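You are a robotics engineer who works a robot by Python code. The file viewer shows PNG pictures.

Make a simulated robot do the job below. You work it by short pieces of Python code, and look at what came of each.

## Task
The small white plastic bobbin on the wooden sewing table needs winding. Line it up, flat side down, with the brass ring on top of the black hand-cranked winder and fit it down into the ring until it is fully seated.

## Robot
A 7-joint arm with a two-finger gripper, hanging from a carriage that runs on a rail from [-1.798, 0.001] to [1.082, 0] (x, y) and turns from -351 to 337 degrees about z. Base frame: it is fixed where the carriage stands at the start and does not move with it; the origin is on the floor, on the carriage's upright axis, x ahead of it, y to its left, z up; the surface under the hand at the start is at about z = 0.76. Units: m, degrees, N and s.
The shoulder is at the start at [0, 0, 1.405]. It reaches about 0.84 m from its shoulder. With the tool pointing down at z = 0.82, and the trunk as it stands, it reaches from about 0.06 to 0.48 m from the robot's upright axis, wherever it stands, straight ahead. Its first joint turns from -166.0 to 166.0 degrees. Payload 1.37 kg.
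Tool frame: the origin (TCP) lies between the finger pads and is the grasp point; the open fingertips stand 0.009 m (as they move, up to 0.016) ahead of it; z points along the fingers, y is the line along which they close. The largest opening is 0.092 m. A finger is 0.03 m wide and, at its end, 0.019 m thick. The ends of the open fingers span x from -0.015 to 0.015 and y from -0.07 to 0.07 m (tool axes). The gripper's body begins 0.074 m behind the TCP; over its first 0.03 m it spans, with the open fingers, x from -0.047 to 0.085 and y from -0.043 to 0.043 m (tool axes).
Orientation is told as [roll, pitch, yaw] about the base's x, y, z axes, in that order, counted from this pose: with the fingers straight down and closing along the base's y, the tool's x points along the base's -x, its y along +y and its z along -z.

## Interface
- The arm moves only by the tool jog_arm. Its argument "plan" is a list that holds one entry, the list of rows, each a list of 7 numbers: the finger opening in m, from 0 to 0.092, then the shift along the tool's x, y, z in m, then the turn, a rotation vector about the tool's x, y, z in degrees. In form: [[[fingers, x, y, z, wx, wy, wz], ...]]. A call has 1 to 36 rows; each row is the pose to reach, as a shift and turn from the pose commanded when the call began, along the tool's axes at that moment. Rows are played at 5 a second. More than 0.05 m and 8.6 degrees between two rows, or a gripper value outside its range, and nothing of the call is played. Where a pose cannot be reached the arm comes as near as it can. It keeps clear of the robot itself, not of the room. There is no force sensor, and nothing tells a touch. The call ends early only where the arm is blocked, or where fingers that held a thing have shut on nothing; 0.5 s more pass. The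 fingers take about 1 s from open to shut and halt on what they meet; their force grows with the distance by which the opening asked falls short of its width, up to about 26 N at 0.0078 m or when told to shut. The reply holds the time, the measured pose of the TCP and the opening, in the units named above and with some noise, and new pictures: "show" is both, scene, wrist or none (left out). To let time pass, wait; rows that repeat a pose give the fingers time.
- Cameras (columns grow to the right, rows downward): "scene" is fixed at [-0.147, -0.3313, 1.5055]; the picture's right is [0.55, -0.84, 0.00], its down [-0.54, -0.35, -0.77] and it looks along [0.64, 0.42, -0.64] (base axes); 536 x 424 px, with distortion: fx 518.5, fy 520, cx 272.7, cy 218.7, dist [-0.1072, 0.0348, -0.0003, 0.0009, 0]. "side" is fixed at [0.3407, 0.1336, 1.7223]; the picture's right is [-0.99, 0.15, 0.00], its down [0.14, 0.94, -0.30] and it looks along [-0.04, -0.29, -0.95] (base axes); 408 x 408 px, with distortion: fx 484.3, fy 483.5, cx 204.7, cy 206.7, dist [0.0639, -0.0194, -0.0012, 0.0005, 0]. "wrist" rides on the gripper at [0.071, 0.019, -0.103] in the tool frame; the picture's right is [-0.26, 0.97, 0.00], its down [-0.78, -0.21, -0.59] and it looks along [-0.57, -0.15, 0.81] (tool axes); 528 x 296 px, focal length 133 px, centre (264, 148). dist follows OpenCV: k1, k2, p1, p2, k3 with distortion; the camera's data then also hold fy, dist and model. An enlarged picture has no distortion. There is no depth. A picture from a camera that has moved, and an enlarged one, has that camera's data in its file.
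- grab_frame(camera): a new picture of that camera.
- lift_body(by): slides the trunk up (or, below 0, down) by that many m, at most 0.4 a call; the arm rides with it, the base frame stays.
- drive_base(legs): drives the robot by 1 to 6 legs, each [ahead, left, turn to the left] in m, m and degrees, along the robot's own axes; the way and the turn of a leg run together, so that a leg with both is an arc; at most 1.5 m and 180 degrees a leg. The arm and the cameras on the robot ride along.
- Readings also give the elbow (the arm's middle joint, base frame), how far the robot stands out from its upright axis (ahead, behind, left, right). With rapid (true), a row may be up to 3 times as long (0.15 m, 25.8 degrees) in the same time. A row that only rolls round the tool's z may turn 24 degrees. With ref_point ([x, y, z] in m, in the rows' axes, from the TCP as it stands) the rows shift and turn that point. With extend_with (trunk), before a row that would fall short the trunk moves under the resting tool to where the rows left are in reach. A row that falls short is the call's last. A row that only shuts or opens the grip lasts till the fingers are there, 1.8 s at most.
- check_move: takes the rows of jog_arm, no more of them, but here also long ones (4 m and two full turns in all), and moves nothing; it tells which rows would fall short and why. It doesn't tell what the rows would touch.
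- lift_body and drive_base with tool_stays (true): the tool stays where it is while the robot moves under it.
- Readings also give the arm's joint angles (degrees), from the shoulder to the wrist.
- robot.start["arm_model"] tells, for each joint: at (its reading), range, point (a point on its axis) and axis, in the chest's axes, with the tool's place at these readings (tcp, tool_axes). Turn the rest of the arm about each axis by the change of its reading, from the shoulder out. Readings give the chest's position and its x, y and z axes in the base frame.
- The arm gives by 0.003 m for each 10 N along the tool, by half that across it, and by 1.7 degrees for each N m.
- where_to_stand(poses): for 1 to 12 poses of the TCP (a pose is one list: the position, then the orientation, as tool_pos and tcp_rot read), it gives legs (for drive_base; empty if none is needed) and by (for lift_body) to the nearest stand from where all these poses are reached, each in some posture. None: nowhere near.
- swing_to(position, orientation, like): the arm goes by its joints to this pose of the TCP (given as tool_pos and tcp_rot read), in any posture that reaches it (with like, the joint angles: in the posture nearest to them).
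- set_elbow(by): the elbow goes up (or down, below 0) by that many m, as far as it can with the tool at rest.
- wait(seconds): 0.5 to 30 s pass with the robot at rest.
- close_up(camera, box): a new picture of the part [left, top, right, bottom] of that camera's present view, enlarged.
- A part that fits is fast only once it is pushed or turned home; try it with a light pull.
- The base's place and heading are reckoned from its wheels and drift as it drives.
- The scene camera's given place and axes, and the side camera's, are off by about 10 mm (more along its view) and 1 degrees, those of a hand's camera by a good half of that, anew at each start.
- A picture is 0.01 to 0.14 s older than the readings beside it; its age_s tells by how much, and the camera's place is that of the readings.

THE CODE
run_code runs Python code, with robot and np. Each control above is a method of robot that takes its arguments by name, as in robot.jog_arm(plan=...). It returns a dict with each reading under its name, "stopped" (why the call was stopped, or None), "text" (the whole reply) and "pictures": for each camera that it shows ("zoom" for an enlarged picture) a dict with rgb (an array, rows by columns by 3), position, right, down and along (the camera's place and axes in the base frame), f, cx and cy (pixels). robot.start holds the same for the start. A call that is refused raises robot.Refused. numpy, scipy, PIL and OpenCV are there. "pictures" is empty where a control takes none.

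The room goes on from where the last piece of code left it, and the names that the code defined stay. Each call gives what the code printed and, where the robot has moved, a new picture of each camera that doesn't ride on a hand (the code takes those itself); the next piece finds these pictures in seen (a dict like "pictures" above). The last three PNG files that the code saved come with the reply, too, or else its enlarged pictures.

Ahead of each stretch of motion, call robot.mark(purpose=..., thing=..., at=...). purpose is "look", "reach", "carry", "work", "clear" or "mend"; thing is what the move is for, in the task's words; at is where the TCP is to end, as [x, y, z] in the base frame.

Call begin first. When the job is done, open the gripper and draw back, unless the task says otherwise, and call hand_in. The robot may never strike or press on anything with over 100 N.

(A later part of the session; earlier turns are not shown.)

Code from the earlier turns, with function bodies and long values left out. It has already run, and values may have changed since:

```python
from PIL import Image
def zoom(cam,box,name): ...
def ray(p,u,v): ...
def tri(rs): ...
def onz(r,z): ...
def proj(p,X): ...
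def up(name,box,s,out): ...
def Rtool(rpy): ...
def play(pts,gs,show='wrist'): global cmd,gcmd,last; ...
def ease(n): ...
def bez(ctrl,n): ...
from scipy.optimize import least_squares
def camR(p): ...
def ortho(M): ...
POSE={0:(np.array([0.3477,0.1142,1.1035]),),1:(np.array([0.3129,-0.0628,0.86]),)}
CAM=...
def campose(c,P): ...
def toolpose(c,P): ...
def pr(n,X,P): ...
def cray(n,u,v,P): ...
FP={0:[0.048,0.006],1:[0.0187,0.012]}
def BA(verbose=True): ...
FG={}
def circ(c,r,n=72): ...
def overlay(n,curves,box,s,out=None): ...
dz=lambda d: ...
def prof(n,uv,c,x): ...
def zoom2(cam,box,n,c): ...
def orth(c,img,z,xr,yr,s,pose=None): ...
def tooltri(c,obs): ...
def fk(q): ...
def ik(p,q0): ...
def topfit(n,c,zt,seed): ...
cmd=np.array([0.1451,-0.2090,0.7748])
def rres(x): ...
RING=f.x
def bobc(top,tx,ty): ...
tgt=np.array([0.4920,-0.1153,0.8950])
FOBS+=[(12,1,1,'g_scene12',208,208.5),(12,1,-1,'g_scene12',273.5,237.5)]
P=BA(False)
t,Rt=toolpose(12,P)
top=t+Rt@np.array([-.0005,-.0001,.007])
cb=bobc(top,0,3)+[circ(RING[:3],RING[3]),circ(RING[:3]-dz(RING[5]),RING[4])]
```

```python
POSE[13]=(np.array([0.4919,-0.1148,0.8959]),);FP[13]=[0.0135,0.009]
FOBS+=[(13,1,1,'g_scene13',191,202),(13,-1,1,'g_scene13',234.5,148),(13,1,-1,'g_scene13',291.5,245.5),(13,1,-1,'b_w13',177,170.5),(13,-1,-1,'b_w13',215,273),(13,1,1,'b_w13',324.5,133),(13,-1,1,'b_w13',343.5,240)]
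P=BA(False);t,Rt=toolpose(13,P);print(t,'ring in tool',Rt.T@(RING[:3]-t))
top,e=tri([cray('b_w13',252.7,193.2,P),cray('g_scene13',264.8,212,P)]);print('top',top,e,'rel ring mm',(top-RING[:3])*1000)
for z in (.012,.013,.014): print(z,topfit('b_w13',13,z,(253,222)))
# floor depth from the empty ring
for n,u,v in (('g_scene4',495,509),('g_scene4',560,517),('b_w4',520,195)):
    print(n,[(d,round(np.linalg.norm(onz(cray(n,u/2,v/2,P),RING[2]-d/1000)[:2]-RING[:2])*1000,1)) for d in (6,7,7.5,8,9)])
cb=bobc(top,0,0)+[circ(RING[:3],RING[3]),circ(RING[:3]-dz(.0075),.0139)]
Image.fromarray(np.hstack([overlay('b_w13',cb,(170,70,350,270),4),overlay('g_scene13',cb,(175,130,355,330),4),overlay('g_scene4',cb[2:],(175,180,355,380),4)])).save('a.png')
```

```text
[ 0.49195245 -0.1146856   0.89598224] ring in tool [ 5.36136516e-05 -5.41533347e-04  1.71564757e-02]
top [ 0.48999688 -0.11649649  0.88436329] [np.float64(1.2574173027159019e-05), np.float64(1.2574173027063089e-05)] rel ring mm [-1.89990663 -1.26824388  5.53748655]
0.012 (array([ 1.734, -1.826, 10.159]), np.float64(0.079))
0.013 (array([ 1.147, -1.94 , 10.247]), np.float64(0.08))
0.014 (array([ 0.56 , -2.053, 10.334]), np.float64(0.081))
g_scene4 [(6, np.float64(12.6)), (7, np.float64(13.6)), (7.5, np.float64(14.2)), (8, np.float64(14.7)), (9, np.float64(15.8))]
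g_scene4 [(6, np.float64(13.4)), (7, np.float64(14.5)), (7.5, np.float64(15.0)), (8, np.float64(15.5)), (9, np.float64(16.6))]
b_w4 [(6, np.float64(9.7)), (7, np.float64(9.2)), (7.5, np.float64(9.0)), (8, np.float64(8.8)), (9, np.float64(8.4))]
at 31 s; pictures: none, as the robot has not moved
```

View /workdir/runs/start0/a.png

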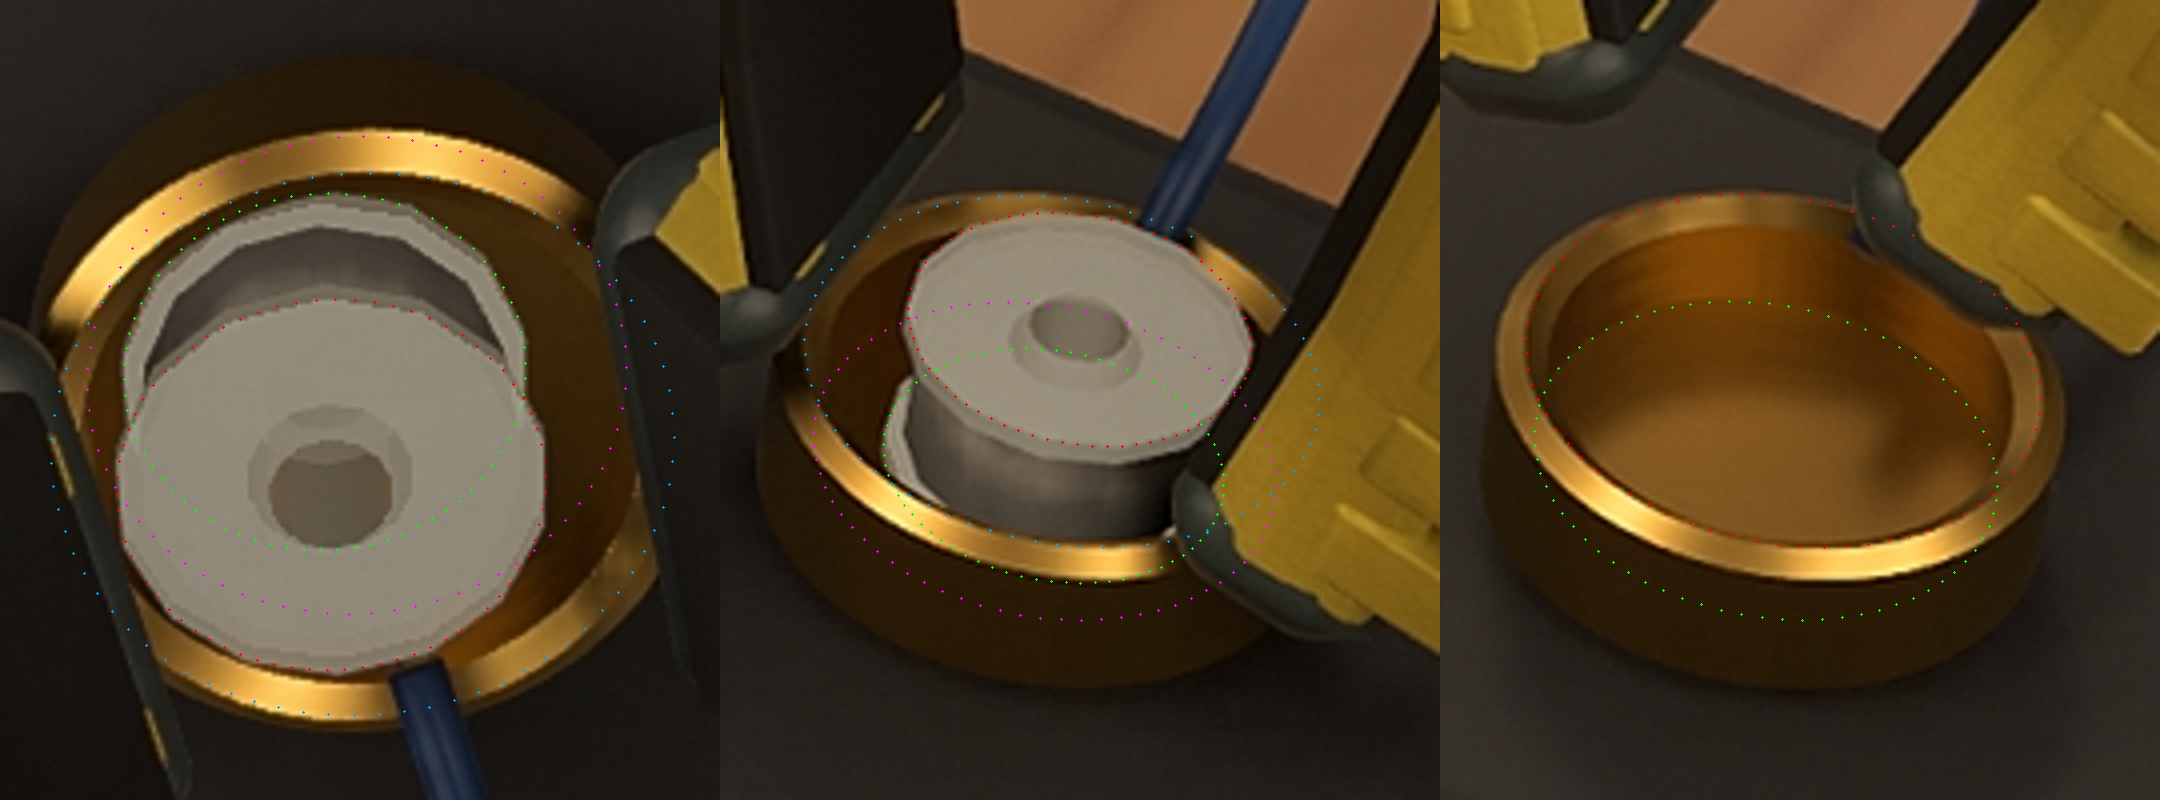

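```python
robot.mark(purpose='work',thing='white plastic bobbin',at=[0.4918,-0.1156,0.896])
a=np.array([0.4903,-0.1169,0.9035])
pts=[cmd+[0,0,.003],cmd+[-.0004,-.0003,.007],a+[.0005,.0005,0],a,a]
r=play(pts,[0.024,0.024,0.018,0.008,0.0])
zoom2('wrist',[222,98,322,154],'b_w14',14);POSE[14]=((cmd+np.array(r['tool_pos']))/2,)
zoom2('scene',[330,215,405,274],'g_scene14','scene')
```

```text
cmd [ 0.4903 -0.1169  0.9035] stopped None
time_s: 32.5
tool_pos: [0.4909, -0.1173, 0.904]
tcp_rot: [0.2, -0.1, 0.1]
grip_width: 0.0
joint angles: [6.5, 26.3, 30.7, 23.5, 0.1, -80.4, -6.6]
elbow: [0.2171, -0.0228, 1.2094]
joints allow a turn about the tool's z of: [170.0, -160.0]
trunk travel left (down, up): [-0.444, 0.216]
robot x, y, heading: [-0.0025, 0.0007, 0.1]
stands out: [0.537, 0.094, 0.094, 0.158]
chest position: [0.0002, -0.0007, 1.4048]
chest axes: [[1.0, 0.0, 0.0], [0.0, 1.0, 0.0], [0.0, 0.0, 1.0]]
at 33 s; pictures: scene, side, b_w14.png, g_scene14.png
```

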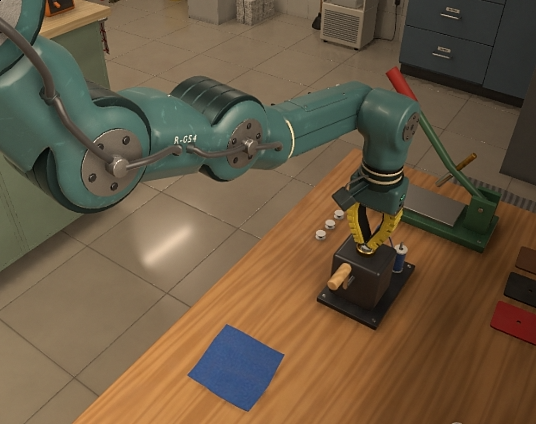

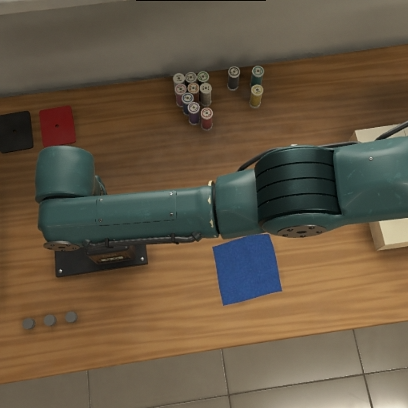

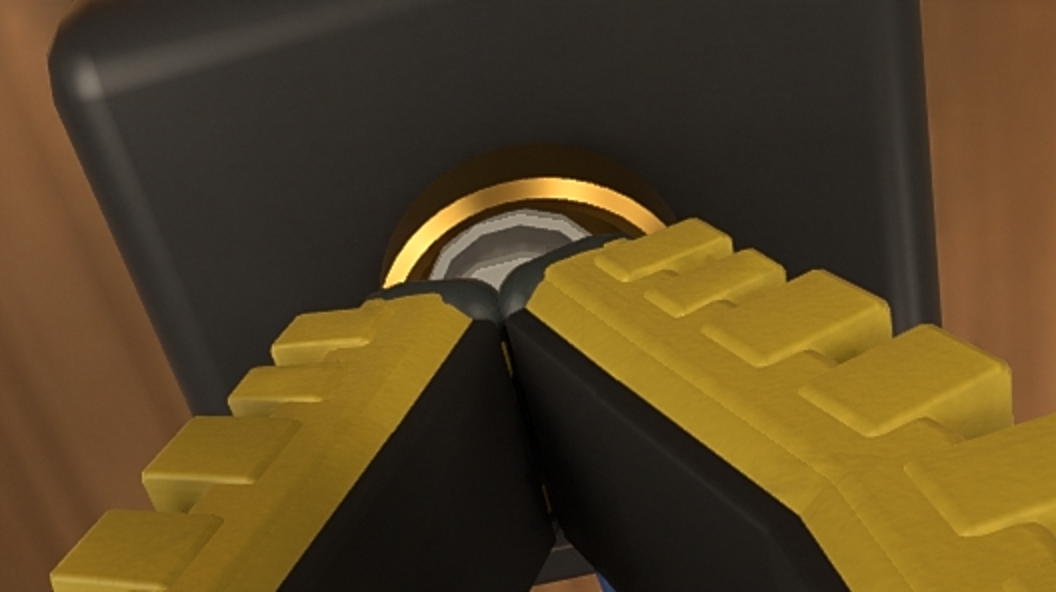

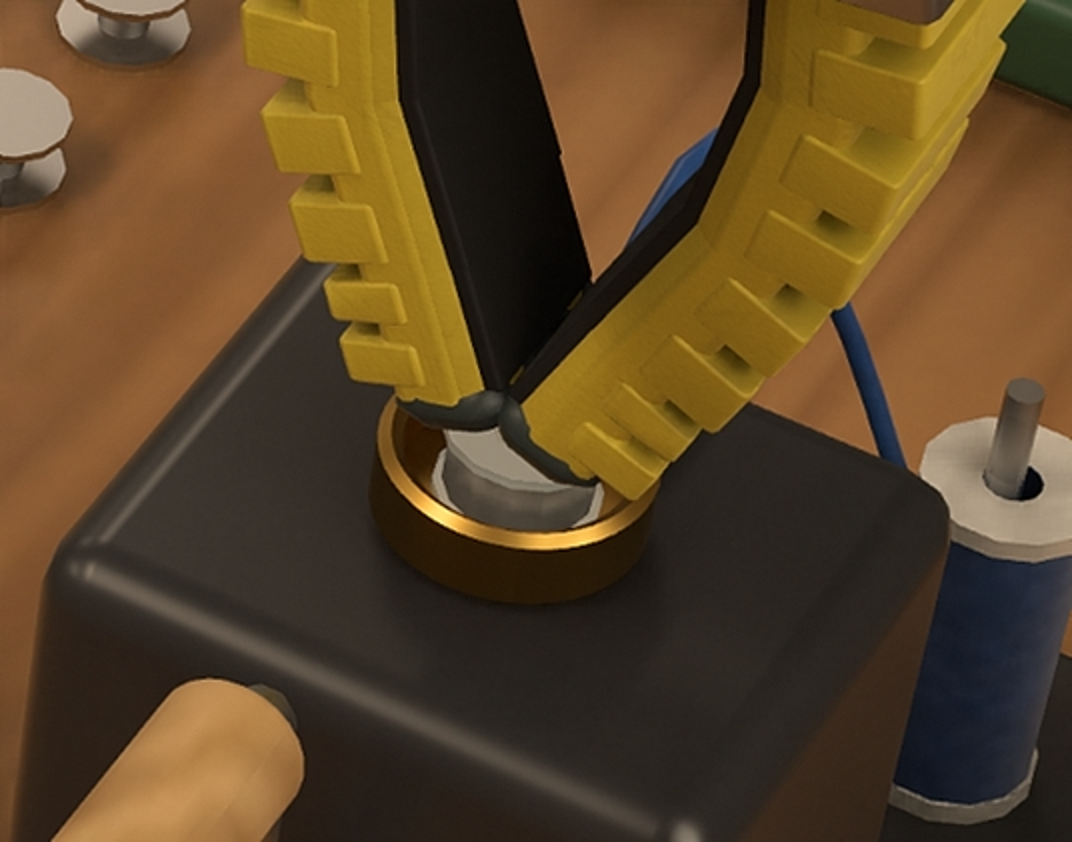

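```python
FP[14]=[0.0008,0.005]
FOBS+=[(14,1,1,'g_scene14',250,195.5),(14,1,-1,'g_scene14',255,198.5),(14,-1,1,'g_scene14',295,140),(14,1,-1,'b_w14',247.5,161),(14,1,1,'b_w14',253,158.5)]
P=BA(False);t,Rt=toolpose(14,P);print(t,P[('F',14)],'bobbin top in tool',Rt.T@(top-t))
print('cap low',tooltri(14,[('b_w14',590,237,1),('b_w14',410,281,-1),('g_scene14',425,425,1),('g_scene14',565,484,-1)]))
print('rib',tooltri(14,[('b_w14',697,218,1),('b_w14',298,314,-1),('g_scene14',353,380,1),('g_scene14',637,501,-1)]))
```

```text
[ 0.49060957 -0.11690108  0.90383232] [0.0005793  0.00561999] bobbin top in tool [0.00061227 0.00040396 0.01946906]
cap low (array([13. ,  8.8, 14.8]), array([0.37, 0.83, 0.21, 0.68]))
rib (array([14.2, 18.5, 11.3]), array([0.12, 0.31, 0.27, 0.39]))
at 33 s; pictures: none, as the robot has not moved
```

```python
robot.mark(purpose='work',thing='white plastic bobbin',at=[0.4921,-0.1156,0.8948])
pts=[[0.4903,-0.1169,0.9015],[0.4903,-0.1169,0.8993],[0.4904,-0.1168,0.8980],[0.4912,-0.1162,0.8976],[0.4921,-0.1156,0.8972],[0.4921,-0.1156,0.8960],[0.4921,-0.1156,0.8948]]
r=play(pts,[0.0]*len(pts))
zoom2('wrist',[222,98,322,154],'b_w15',15);POSE[15]=(np.array(r['tool_pos']),)
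zoom2('scene',[330,215,405,274],'g_scene15','scene')
Image.fromarray(np.hstack([overlay(n,cb,(175,150,355,310),4) for n in('g_scene14','g_scene15')])).save('a.png')
```

```text
cmd [ 0.4921 -0.1156  0.8948] stopped None
time_s: 34.1
tool_pos: [0.493, -0.1163, 0.8987]
tcp_rot: [0.1, 0.0, 0.1]
grip_width: 0.0
joint angles: [6.4, 27.7, 28.9, 22.6, 0.0, -79.2, -6.5]
elbow: [0.2191, -0.0227, 1.2123]
joints allow a turn about the tool's z of: [170.0, -160.0]
trunk travel left (down, up): [-0.444, 0.216]
robot x, y, heading: [-0.0026, 0.0007, 0.1]
stands out: [0.539, 0.094, 0.094, 0.157]
chest position: [0.0001, -0.0007, 1.4049]
chest axes: [[1.0, 0.0, -0.0001], [0.0, 1.0, 0.0], [0.0001, 0.0, 1.0]]
at 34 s; pictures: scene, side, b_w15.png, g_scene15.png, a.png
```

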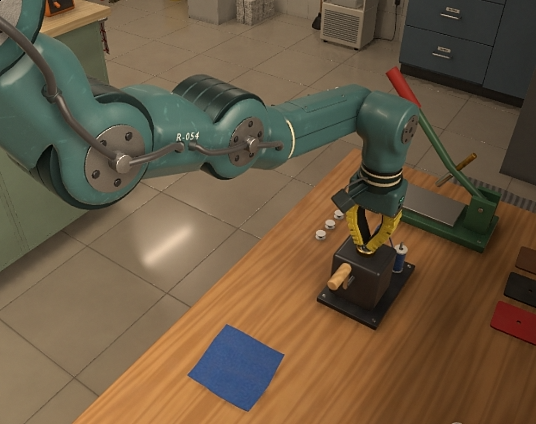

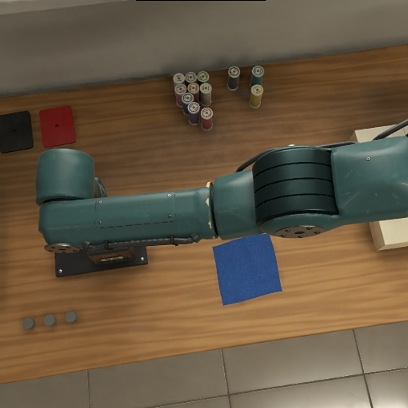

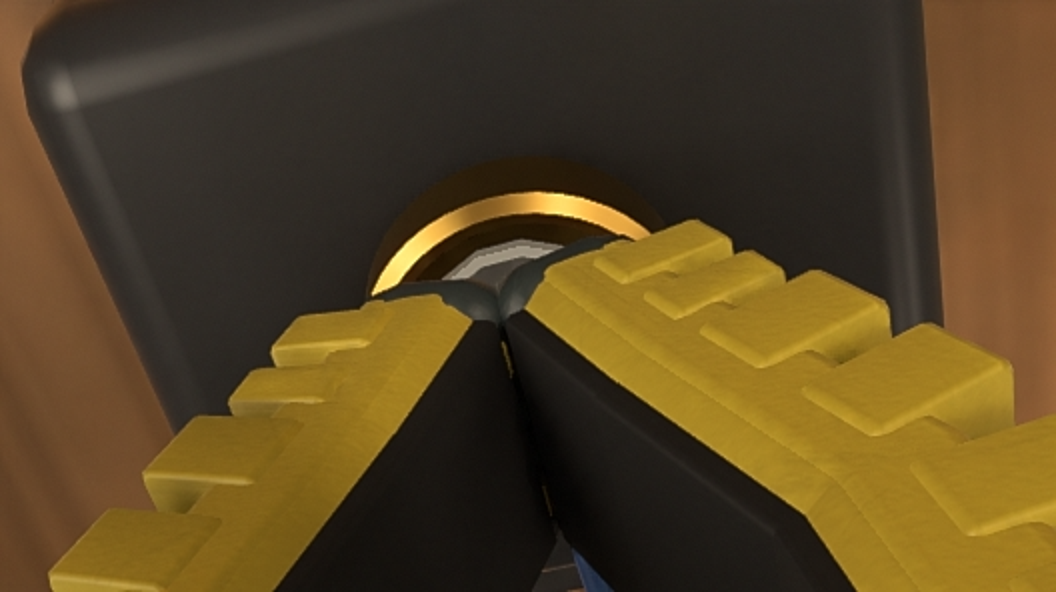

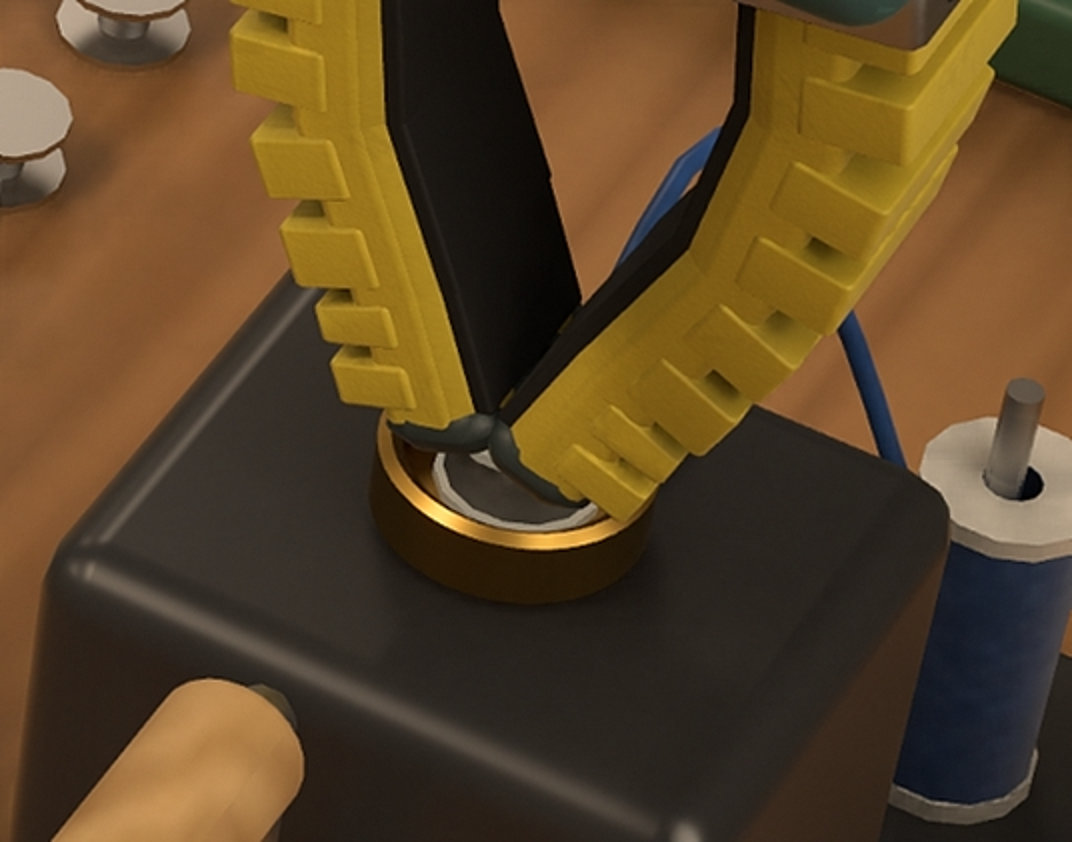

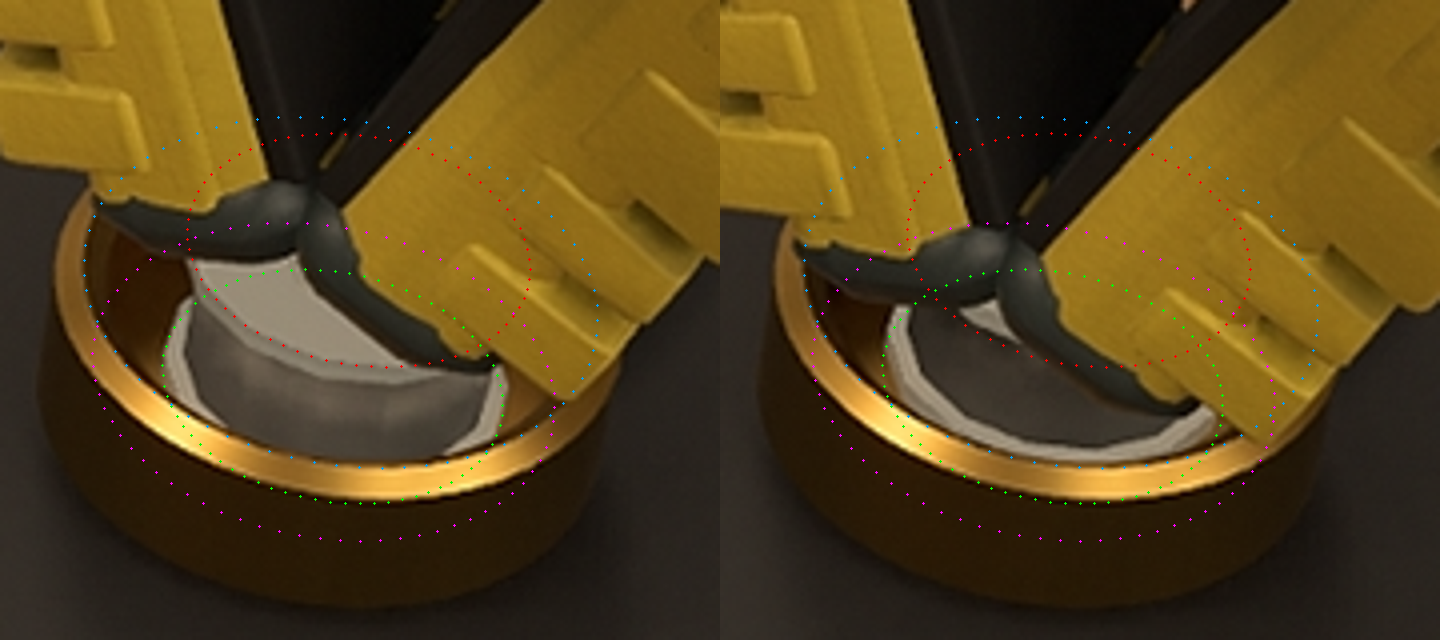

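```python
FG[15]=14
FOBS+=[(15,1,1,'g_scene15',245,206.5),(15,1,-1,'g_scene15',250,210),(15,-1,1,'g_scene15',290,151)]
P=BA(False);t,Rt=toolpose(15,P);print(t)
rc=[circ(RING[:3],RING[3]),circ(RING[:3]-dz(RING[5]),RING[4])]
T2=top+[.0032,.0012,0]
cb2=bobc(T2,0,0)+rc
Image.fromarray(np.vstack([overlay('b_w15',cb2,(180,80,340,160),8),overlay('g_scene15',cb2,(180,200,340,290),8)])).save('a.png')
Image.fromarray(np.vstack([overlay('b_w13',[],(180,100,340,260),8)])).save('b.png')
Image.fromarray(np.vstack([overlay('g_scene13',[],(180,170,340,310),8)])).save('c.png')
```

```text
[ 0.49263096 -0.11582124  0.89848294]
at 34 s; pictures: a.png, b.png, c.png
```

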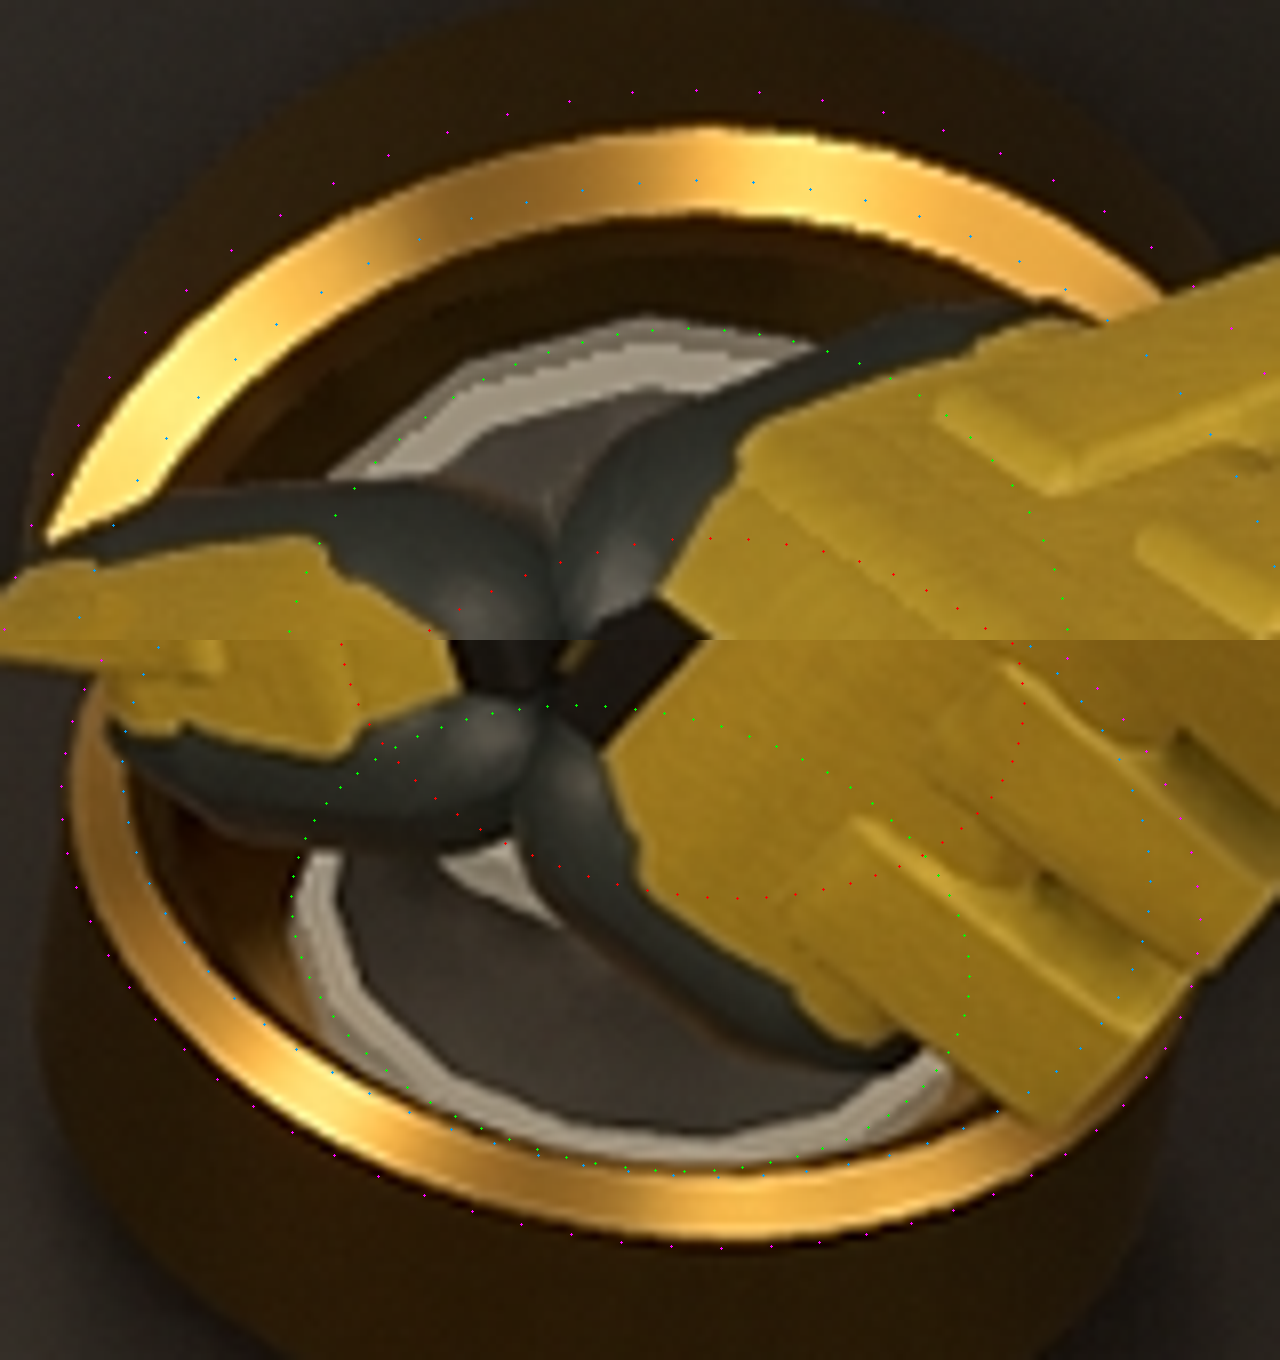

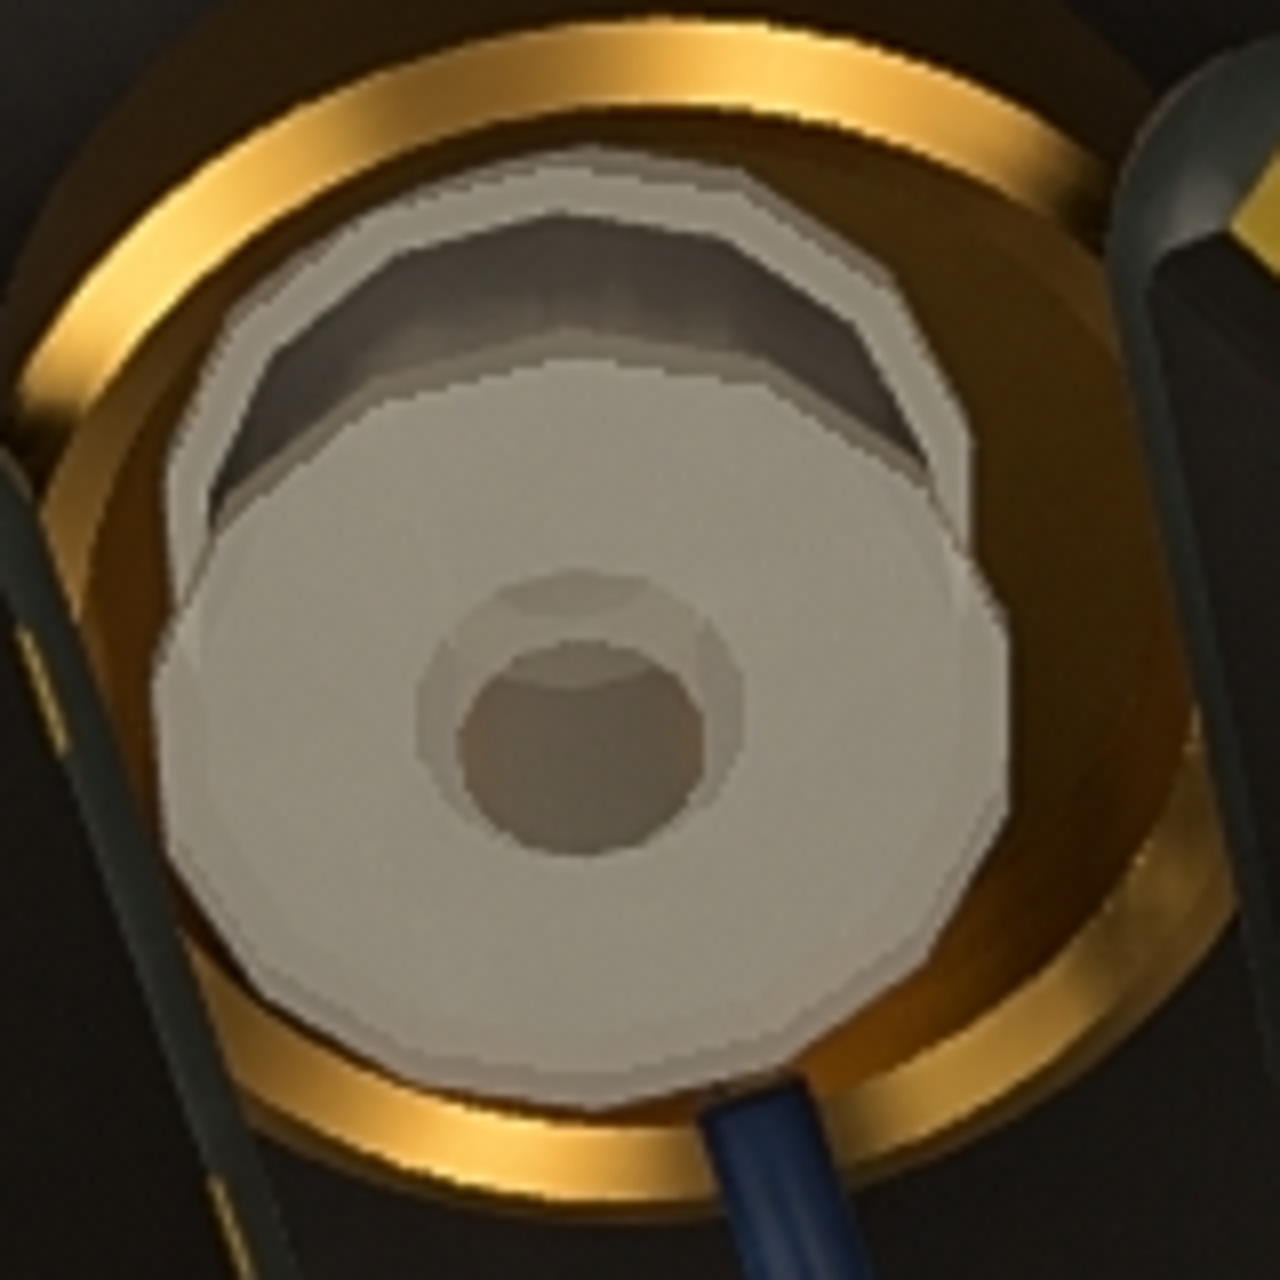

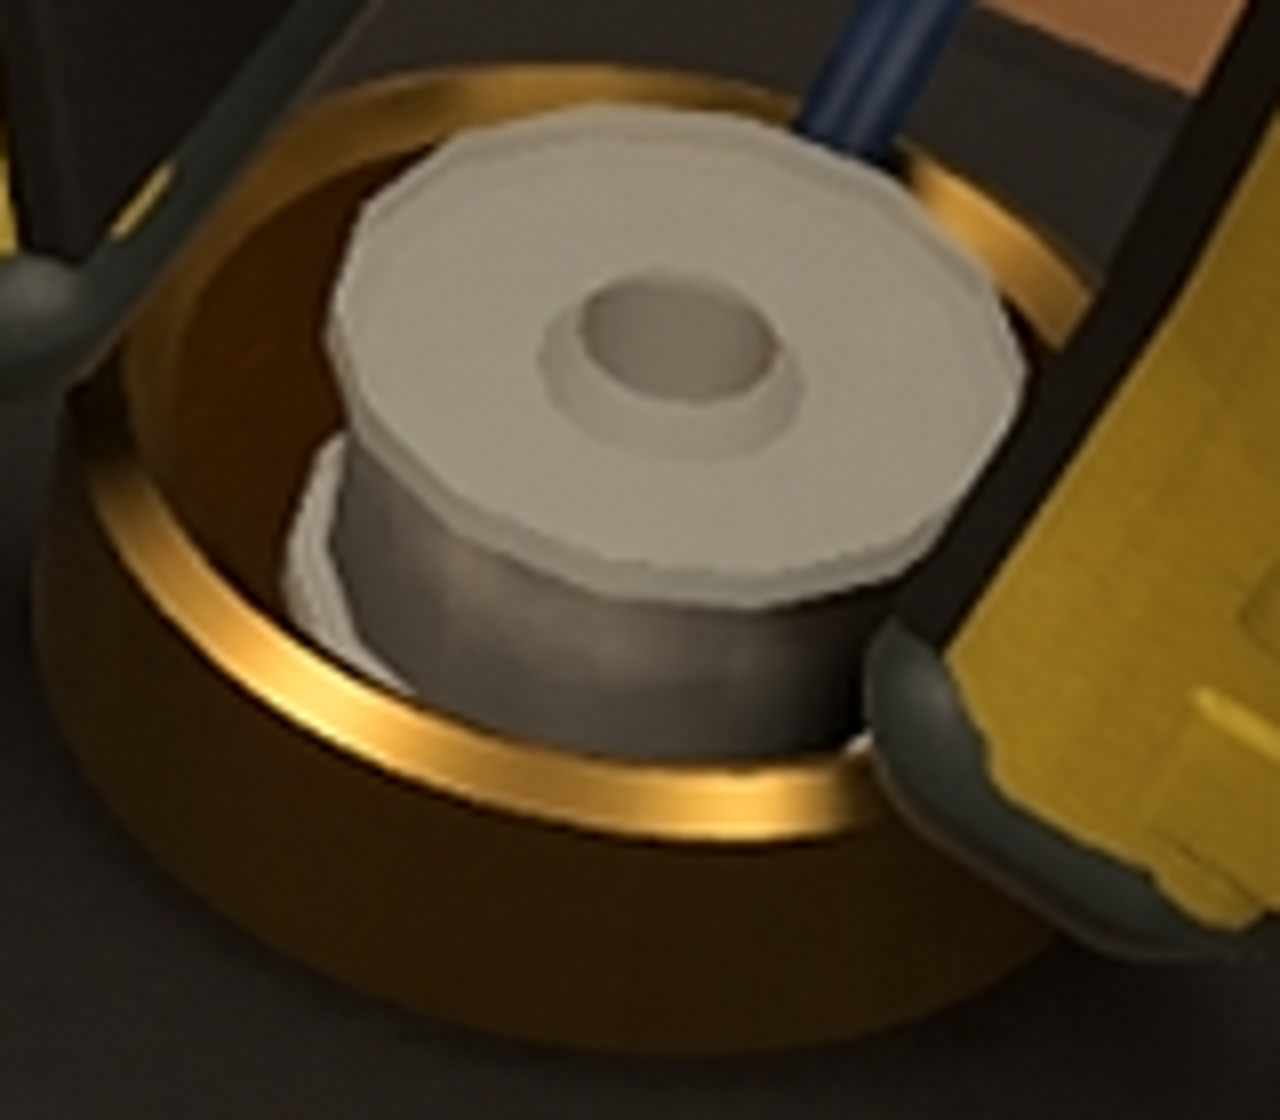

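```python
def pts8(L,o): return [(o[0]+u/8,o[1]+v/8) for u,v in L]
D={13:dict(w='b_w13',s='g_scene13',
  ridge_w=pts8([(670,106),(400,158),(200,290),(90,415),(900,140),(1030,205)],(180,100)),
  outer_w=pts8([(670,17),(400,65),(200,180),(15,392),(900,48),(1060,122)],(180,100)),
  core_w=pts8([(565,213),(400,254),(275,352),(213,495),(728,238),(853,323)],(180,100)),
  core_s=pts8([(328,535),(357,632),(410,688)],(180,170))),
 15:dict(w='b_w15',s='g_scene15',
  ridge_w=pts8([(710,213),(500,245),(300,347),(155,490),(900,240),(1040,297)],(180,80)),
  outer_w=pts8([(710,126),(500,155),(300,245),(47,530),(900,148),(1160,293)],(180,80)),
  core_w=pts8([(650,387),(485,428),(440,468)],(180,80)),
  core_s=pts8([(337,885-640),(365,985-640),(452,1068-640),(580,1122-640),(720,1137-640),(835,1108-640)],(180,200)))}
def rr(n,L,z,c,R,off=np.zeros(3)):
    out=[]
    for u,v in L:
        o,d=cray(n,u,v,P);out.append((np.linalg.norm(onz((o+off,d),z)[:2]-c[:2])-R)*1000)
    return out
for k,d in D.items():
    f=least_squares(lambda x:rr(d['w'],d['ridge_w'],RING[2],RING,RING[3],x/1000)+rr(d['w'],d['outer_w'],RING[2]-RING[5],RING,RING[4],x/1000)+list(x*0.05),[0,0,0.]);off=f.x/1000
    g=least_squares(lambda x:rr(d['w'],d['core_w'],RING[2]+x[2]/1000,RING[:3]+x/1000,.0095,off)+rr(d['s'],d['core_s'],RING[2]+x[2]/1000,RING[:3]+x/1000,.0095),[0,0,-5.])
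    print(k,'cam off',f.x.round(2),np.round(f.fun,2),'\n core foot rel ring',g.x.round(2),np.round(g.fun,2))
    for z in (-4,-5,-6,-7):
        for n,L,o in ((d['w'],d['core_w'],off),(d['s'],d['core_s'],np.zeros(3))):
            h=least_squares(lambda x:rr(n,L,RING[2]+z/1000,RING[:2]+x/1000,.0095,o),[0,0.]);print('   ',z,n,h.x.round(2),end='')
        print()
```

```text
13 cam off [ 0.44 -0.14 -1.42] [ 0.02  0.05 -0.05  0.13  0.1   0.03 -0.06 -0.06 -0.14  0.06  0.01 -0.03
  0.02 -0.01 -0.07] 
 core foot rel ring [-1.68 -1.43 -3.83] [ 0.17  0.14  0.02 -0.29  0.16 -0.04 -0.26 -0.09 -0.1 ]
    -4 b_w13 [-1.69 -1.31]    -4 g_scene13 [-1.55 -1.65]
    -5 b_w13 [-1.24 -1.42]    -5 g_scene13 [-0.53 -1.29]
    -6 b_w13 [-0.79 -1.53]    -6 g_scene13 [ 0.49 -0.93]
    -7 b_w13 [-0.34 -1.63]    -7 g_scene13 [ 1.51 -0.57]
15 cam off [-0.86  0.06 -0.04] [ 0.04  0.   -0.05  0.08  0.07  0.15 -0.04 -0.07 -0.1   0.05  0.05 -0.15
 -0.04  0.   -0.  ] 
 core foot rel ring [ 0.41 -0.77 -3.92] [ 0.19  0.12 -0.23 -0.2  -0.03  0.03  0.02  0.05 -0.14]
    -4 b_w15 [ 0.34 -0.2 ]    -4 g_scene15 [ 0.52 -0.79]
    -5 b_w15 [ 0.81 -0.3 ]    -5 g_scene15 [ 1.54 -0.44]
    -6 b_w15 [ 1.28 -0.39]    -6 g_scene15 [ 2.55 -0.09]
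    -7 b_w15 [ 1.76 -0.48]    -7 g_scene15 [3.57 0.26]
at 34 s; pictures: none, as the robot has not moved
```

```python
def cfit(n,L,z):
    Q=np.array([onz(cray(n,u,v,P),z)[:2] for u,v in L])
    f=least_squares(lambda x:(np.linalg.norm(Q-x[:2],axis=1)-x[2])*1000,[*Q.mean(0),.015],x_scale=.001)
    o=campose(CAM[n],P)[0];c=np.r_[f.x[:2],z];print(n,'R',round(f.x[2]*1000,2),np.round(f.fun,2));return (o,(c-o)/np.linalg.norm(c-o))
rw=cfit('b_w13',D[13]['ridge_w']+pts8([(650,1201),(400,1160),(900,1160),(1100,1045),(1220,900)],(180,100)),RING[2])
rs_=cfit('g_scene13',pts8([(720,773),(500,738),(300,635),(125,370),(600,65),(400,85),(900,148),(1080,285)],(180,170)),RING[2])
C,e=tri([rw,rs_]);print('ridge',C,e)
H,e=tri([cray('b_w13',*pts8([(581,749)],(180,100))[0],P),cray('g_scene13',*pts8([(680,337)],(180,170))[0],P)]);print('top',H,e,(H-C)*1000)
up('r_scene',(120,180,280,330),8,'a.png')
up('g_scene2',(205,160,330,285),8,'b.png')
```

```text
b_w13 R 15.68 [-0.05  0.04 -0.02  0.18 -0.02 -0.14 -0.15 -0.12  0.07  0.15  0.06]
g_scene13 R 15.42 [ 0.13  0.04 -0.21  0.05  0.11  0.01 -0.09 -0.04]
ridge [ 0.49254526 -0.11511591  0.87855389] [np.float64(2.5298268803887153e-05), np.float64(2.5298268803641662e-05)]
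top [ 0.49021033 -0.11668081  0.88437173] [np.float64(8.152875892061428e-06), np.float64(8.152875892179411e-06)] [-2.33492469 -1.56489461  5.81784734]
at 34 s; pictures: a.png, b.png
```

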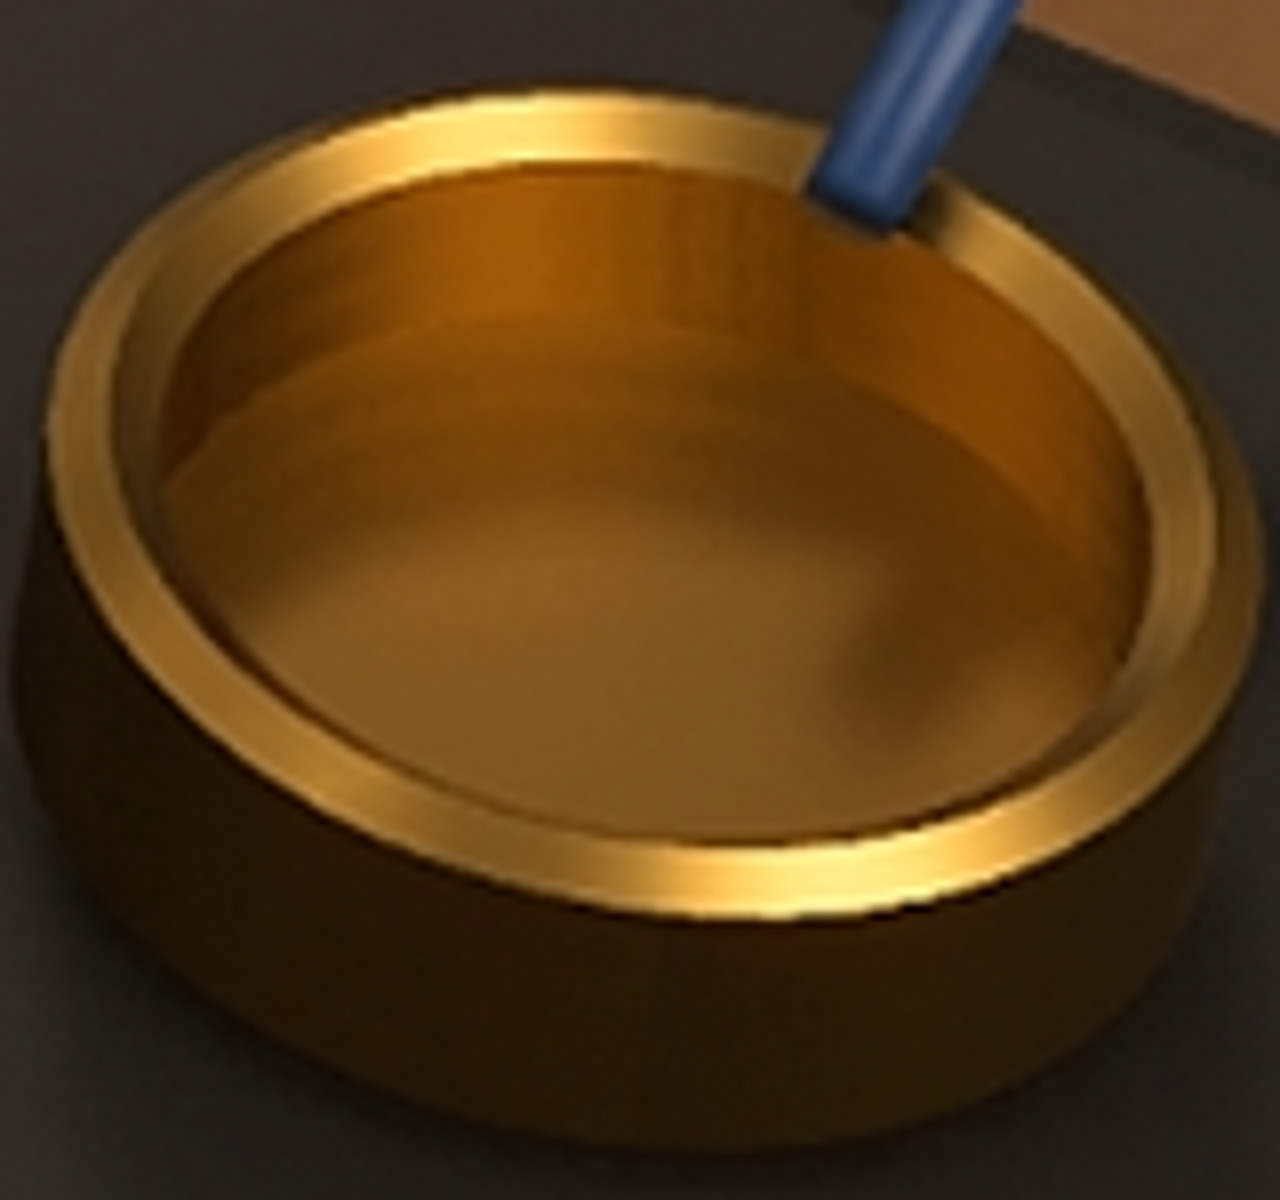

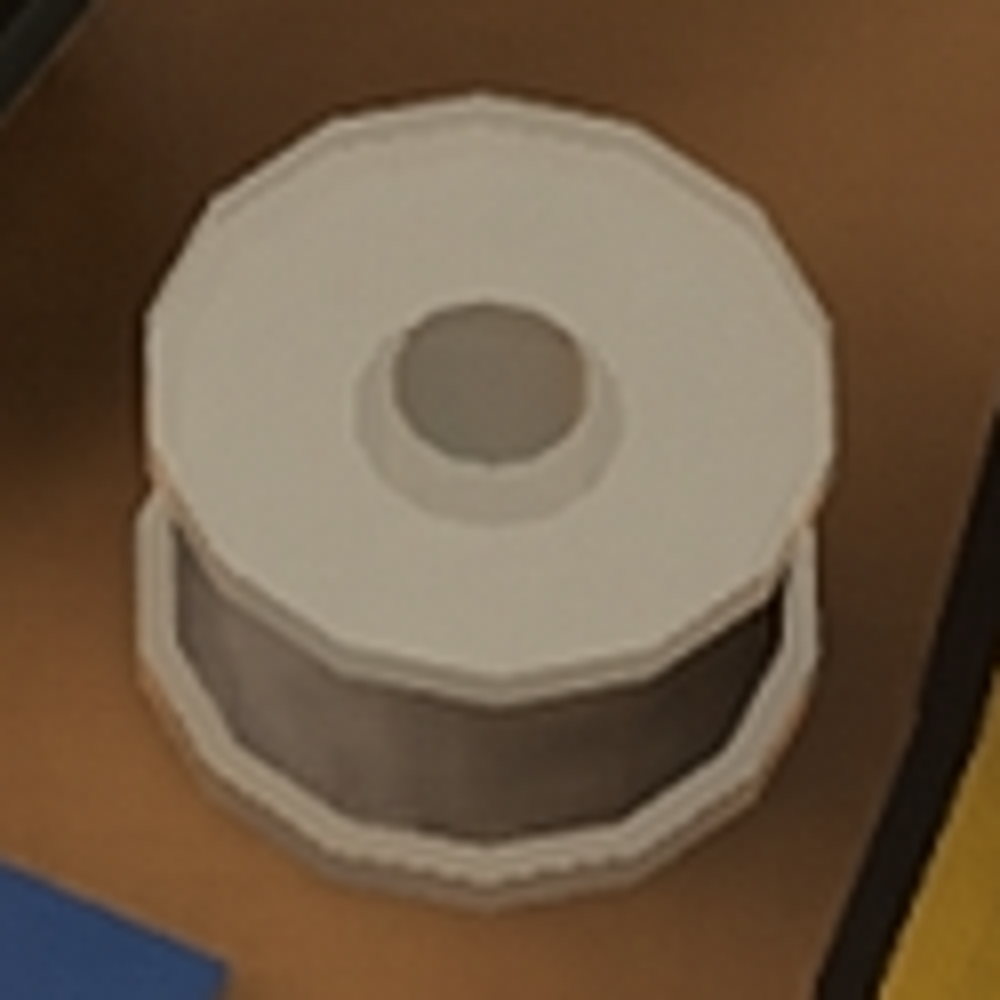

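```python
def drop(n,a,b,o,z):
    A=onz(cray(n,*pts8([a],o)[0],P),z);X,e=tri([(A,np.array([0,0,1.])),cray(n,*pts8([b],o)[0],P)]);return round((z-X[2])*1000,2)
print('bobbin h',drop('g_scene2',(495,677),(487,911),(205,160),P['bob'][2]))
o=(120,180)
L={'ridge':[(600,88),(720,845),(113,400),(1216,540),(300,712),(1000,790),(300,160)],'in':[(600,162),(160,420),(1152,540),(300,222),(1050,340)],'out':[(740,920),(47,430),(1264,560),(300,787),(1000,872)],
 'floor':[(560,310),(220,430),(400,330),(900,402),(1060,540)],'base':[(720,1152),(15,680),(300,1040),(1000,1085)]}
def f(x):
    c=x[:2];r=[]
    for k,R,h in(('ridge',x[2],0),('in',x[2]-x[3],x[4]),('out',x[2]+x[3],x[4]),('floor',x[2]-x[3],x[5]),('base',x[2]+x[3],x[6])): r+=rr('r_scene',pts8(L[k],o),RING[2]-h,c,R)
    return r
s=least_squares(f,[*RING[:2],.0155,.0015,.001,.007,.01],x_scale=.001);print((s.x*1000).round(2),np.round(s.fun,2))
```

```text
bobbin h 11.52
[ 492.35 -115.31   15.41    1.56    1.21    7.18   10.22] [ 0.18  0.05 -0.    0.07  0.13 -0.26 -0.32 -0.07  0.12  0.02  0.2  -0.05
  0.22  0.14  0.03 -0.16 -0.09  0.12 -0.22  0.02 -0.   -0.05  0.25 -0.06
 -0.22 -0.05]
at 34 s; pictures: none, as the robot has not moved
```

```python
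tgt=cmd-[0,0,0.0042]
robot.mark(purpose='work',thing='white plastic bobbin',at=[0.4921,-0.1156,0.897])
r=play(bez([cmd,tgt],4),[0.0]*4)
zoom2('wrist',[222,98,322,154],'b_w16',16);POSE[16]=(np.array(r['tool_pos']),)
zoom2('scene',[330,215,405,274],'g_scene16','scene')
Image.fromarray(np.vstack([np.hstack([overlay(n,[],(175,170,355,310),4) for n in('g_scene15','g_scene16')]),np.hstack([overlay(n,[],(170,70,350,170),4) for n in('b_w15','b_w16')])])).save('a.png')
```

```text
cmd [ 0.4921 -0.1156  0.8906] stopped None
time_s: 34.9
tool_pos: [0.4936, -0.1154, 0.8974]
tcp_rot: [0.1, 0.0, 0.1]
grip_width: 0.0
joint angles: [6.4, 28.2, 28.4, 22.4, 0.0, -78.9, -6.4]
elbow: [0.2239, -0.0245, 1.2094]
joints allow a turn about the tool's z of: [170.0, -160.0]
trunk travel left (down, up): [-0.444, 0.216]
robot x, y, heading: [-0.0026, 0.0007, 0.1]
stands out: [0.539, 0.094, 0.094, 0.157]
chest position: [-0.0001, -0.0008, 1.4049]
chest axes: [[1.0, 0.0, -0.0003], [0.0, 1.0, -0.0001], [0.0003, 0.0001, 1.0]]
at 35 s; pictures: scene, side, b_w16.png, g_scene16.png, a.png
```

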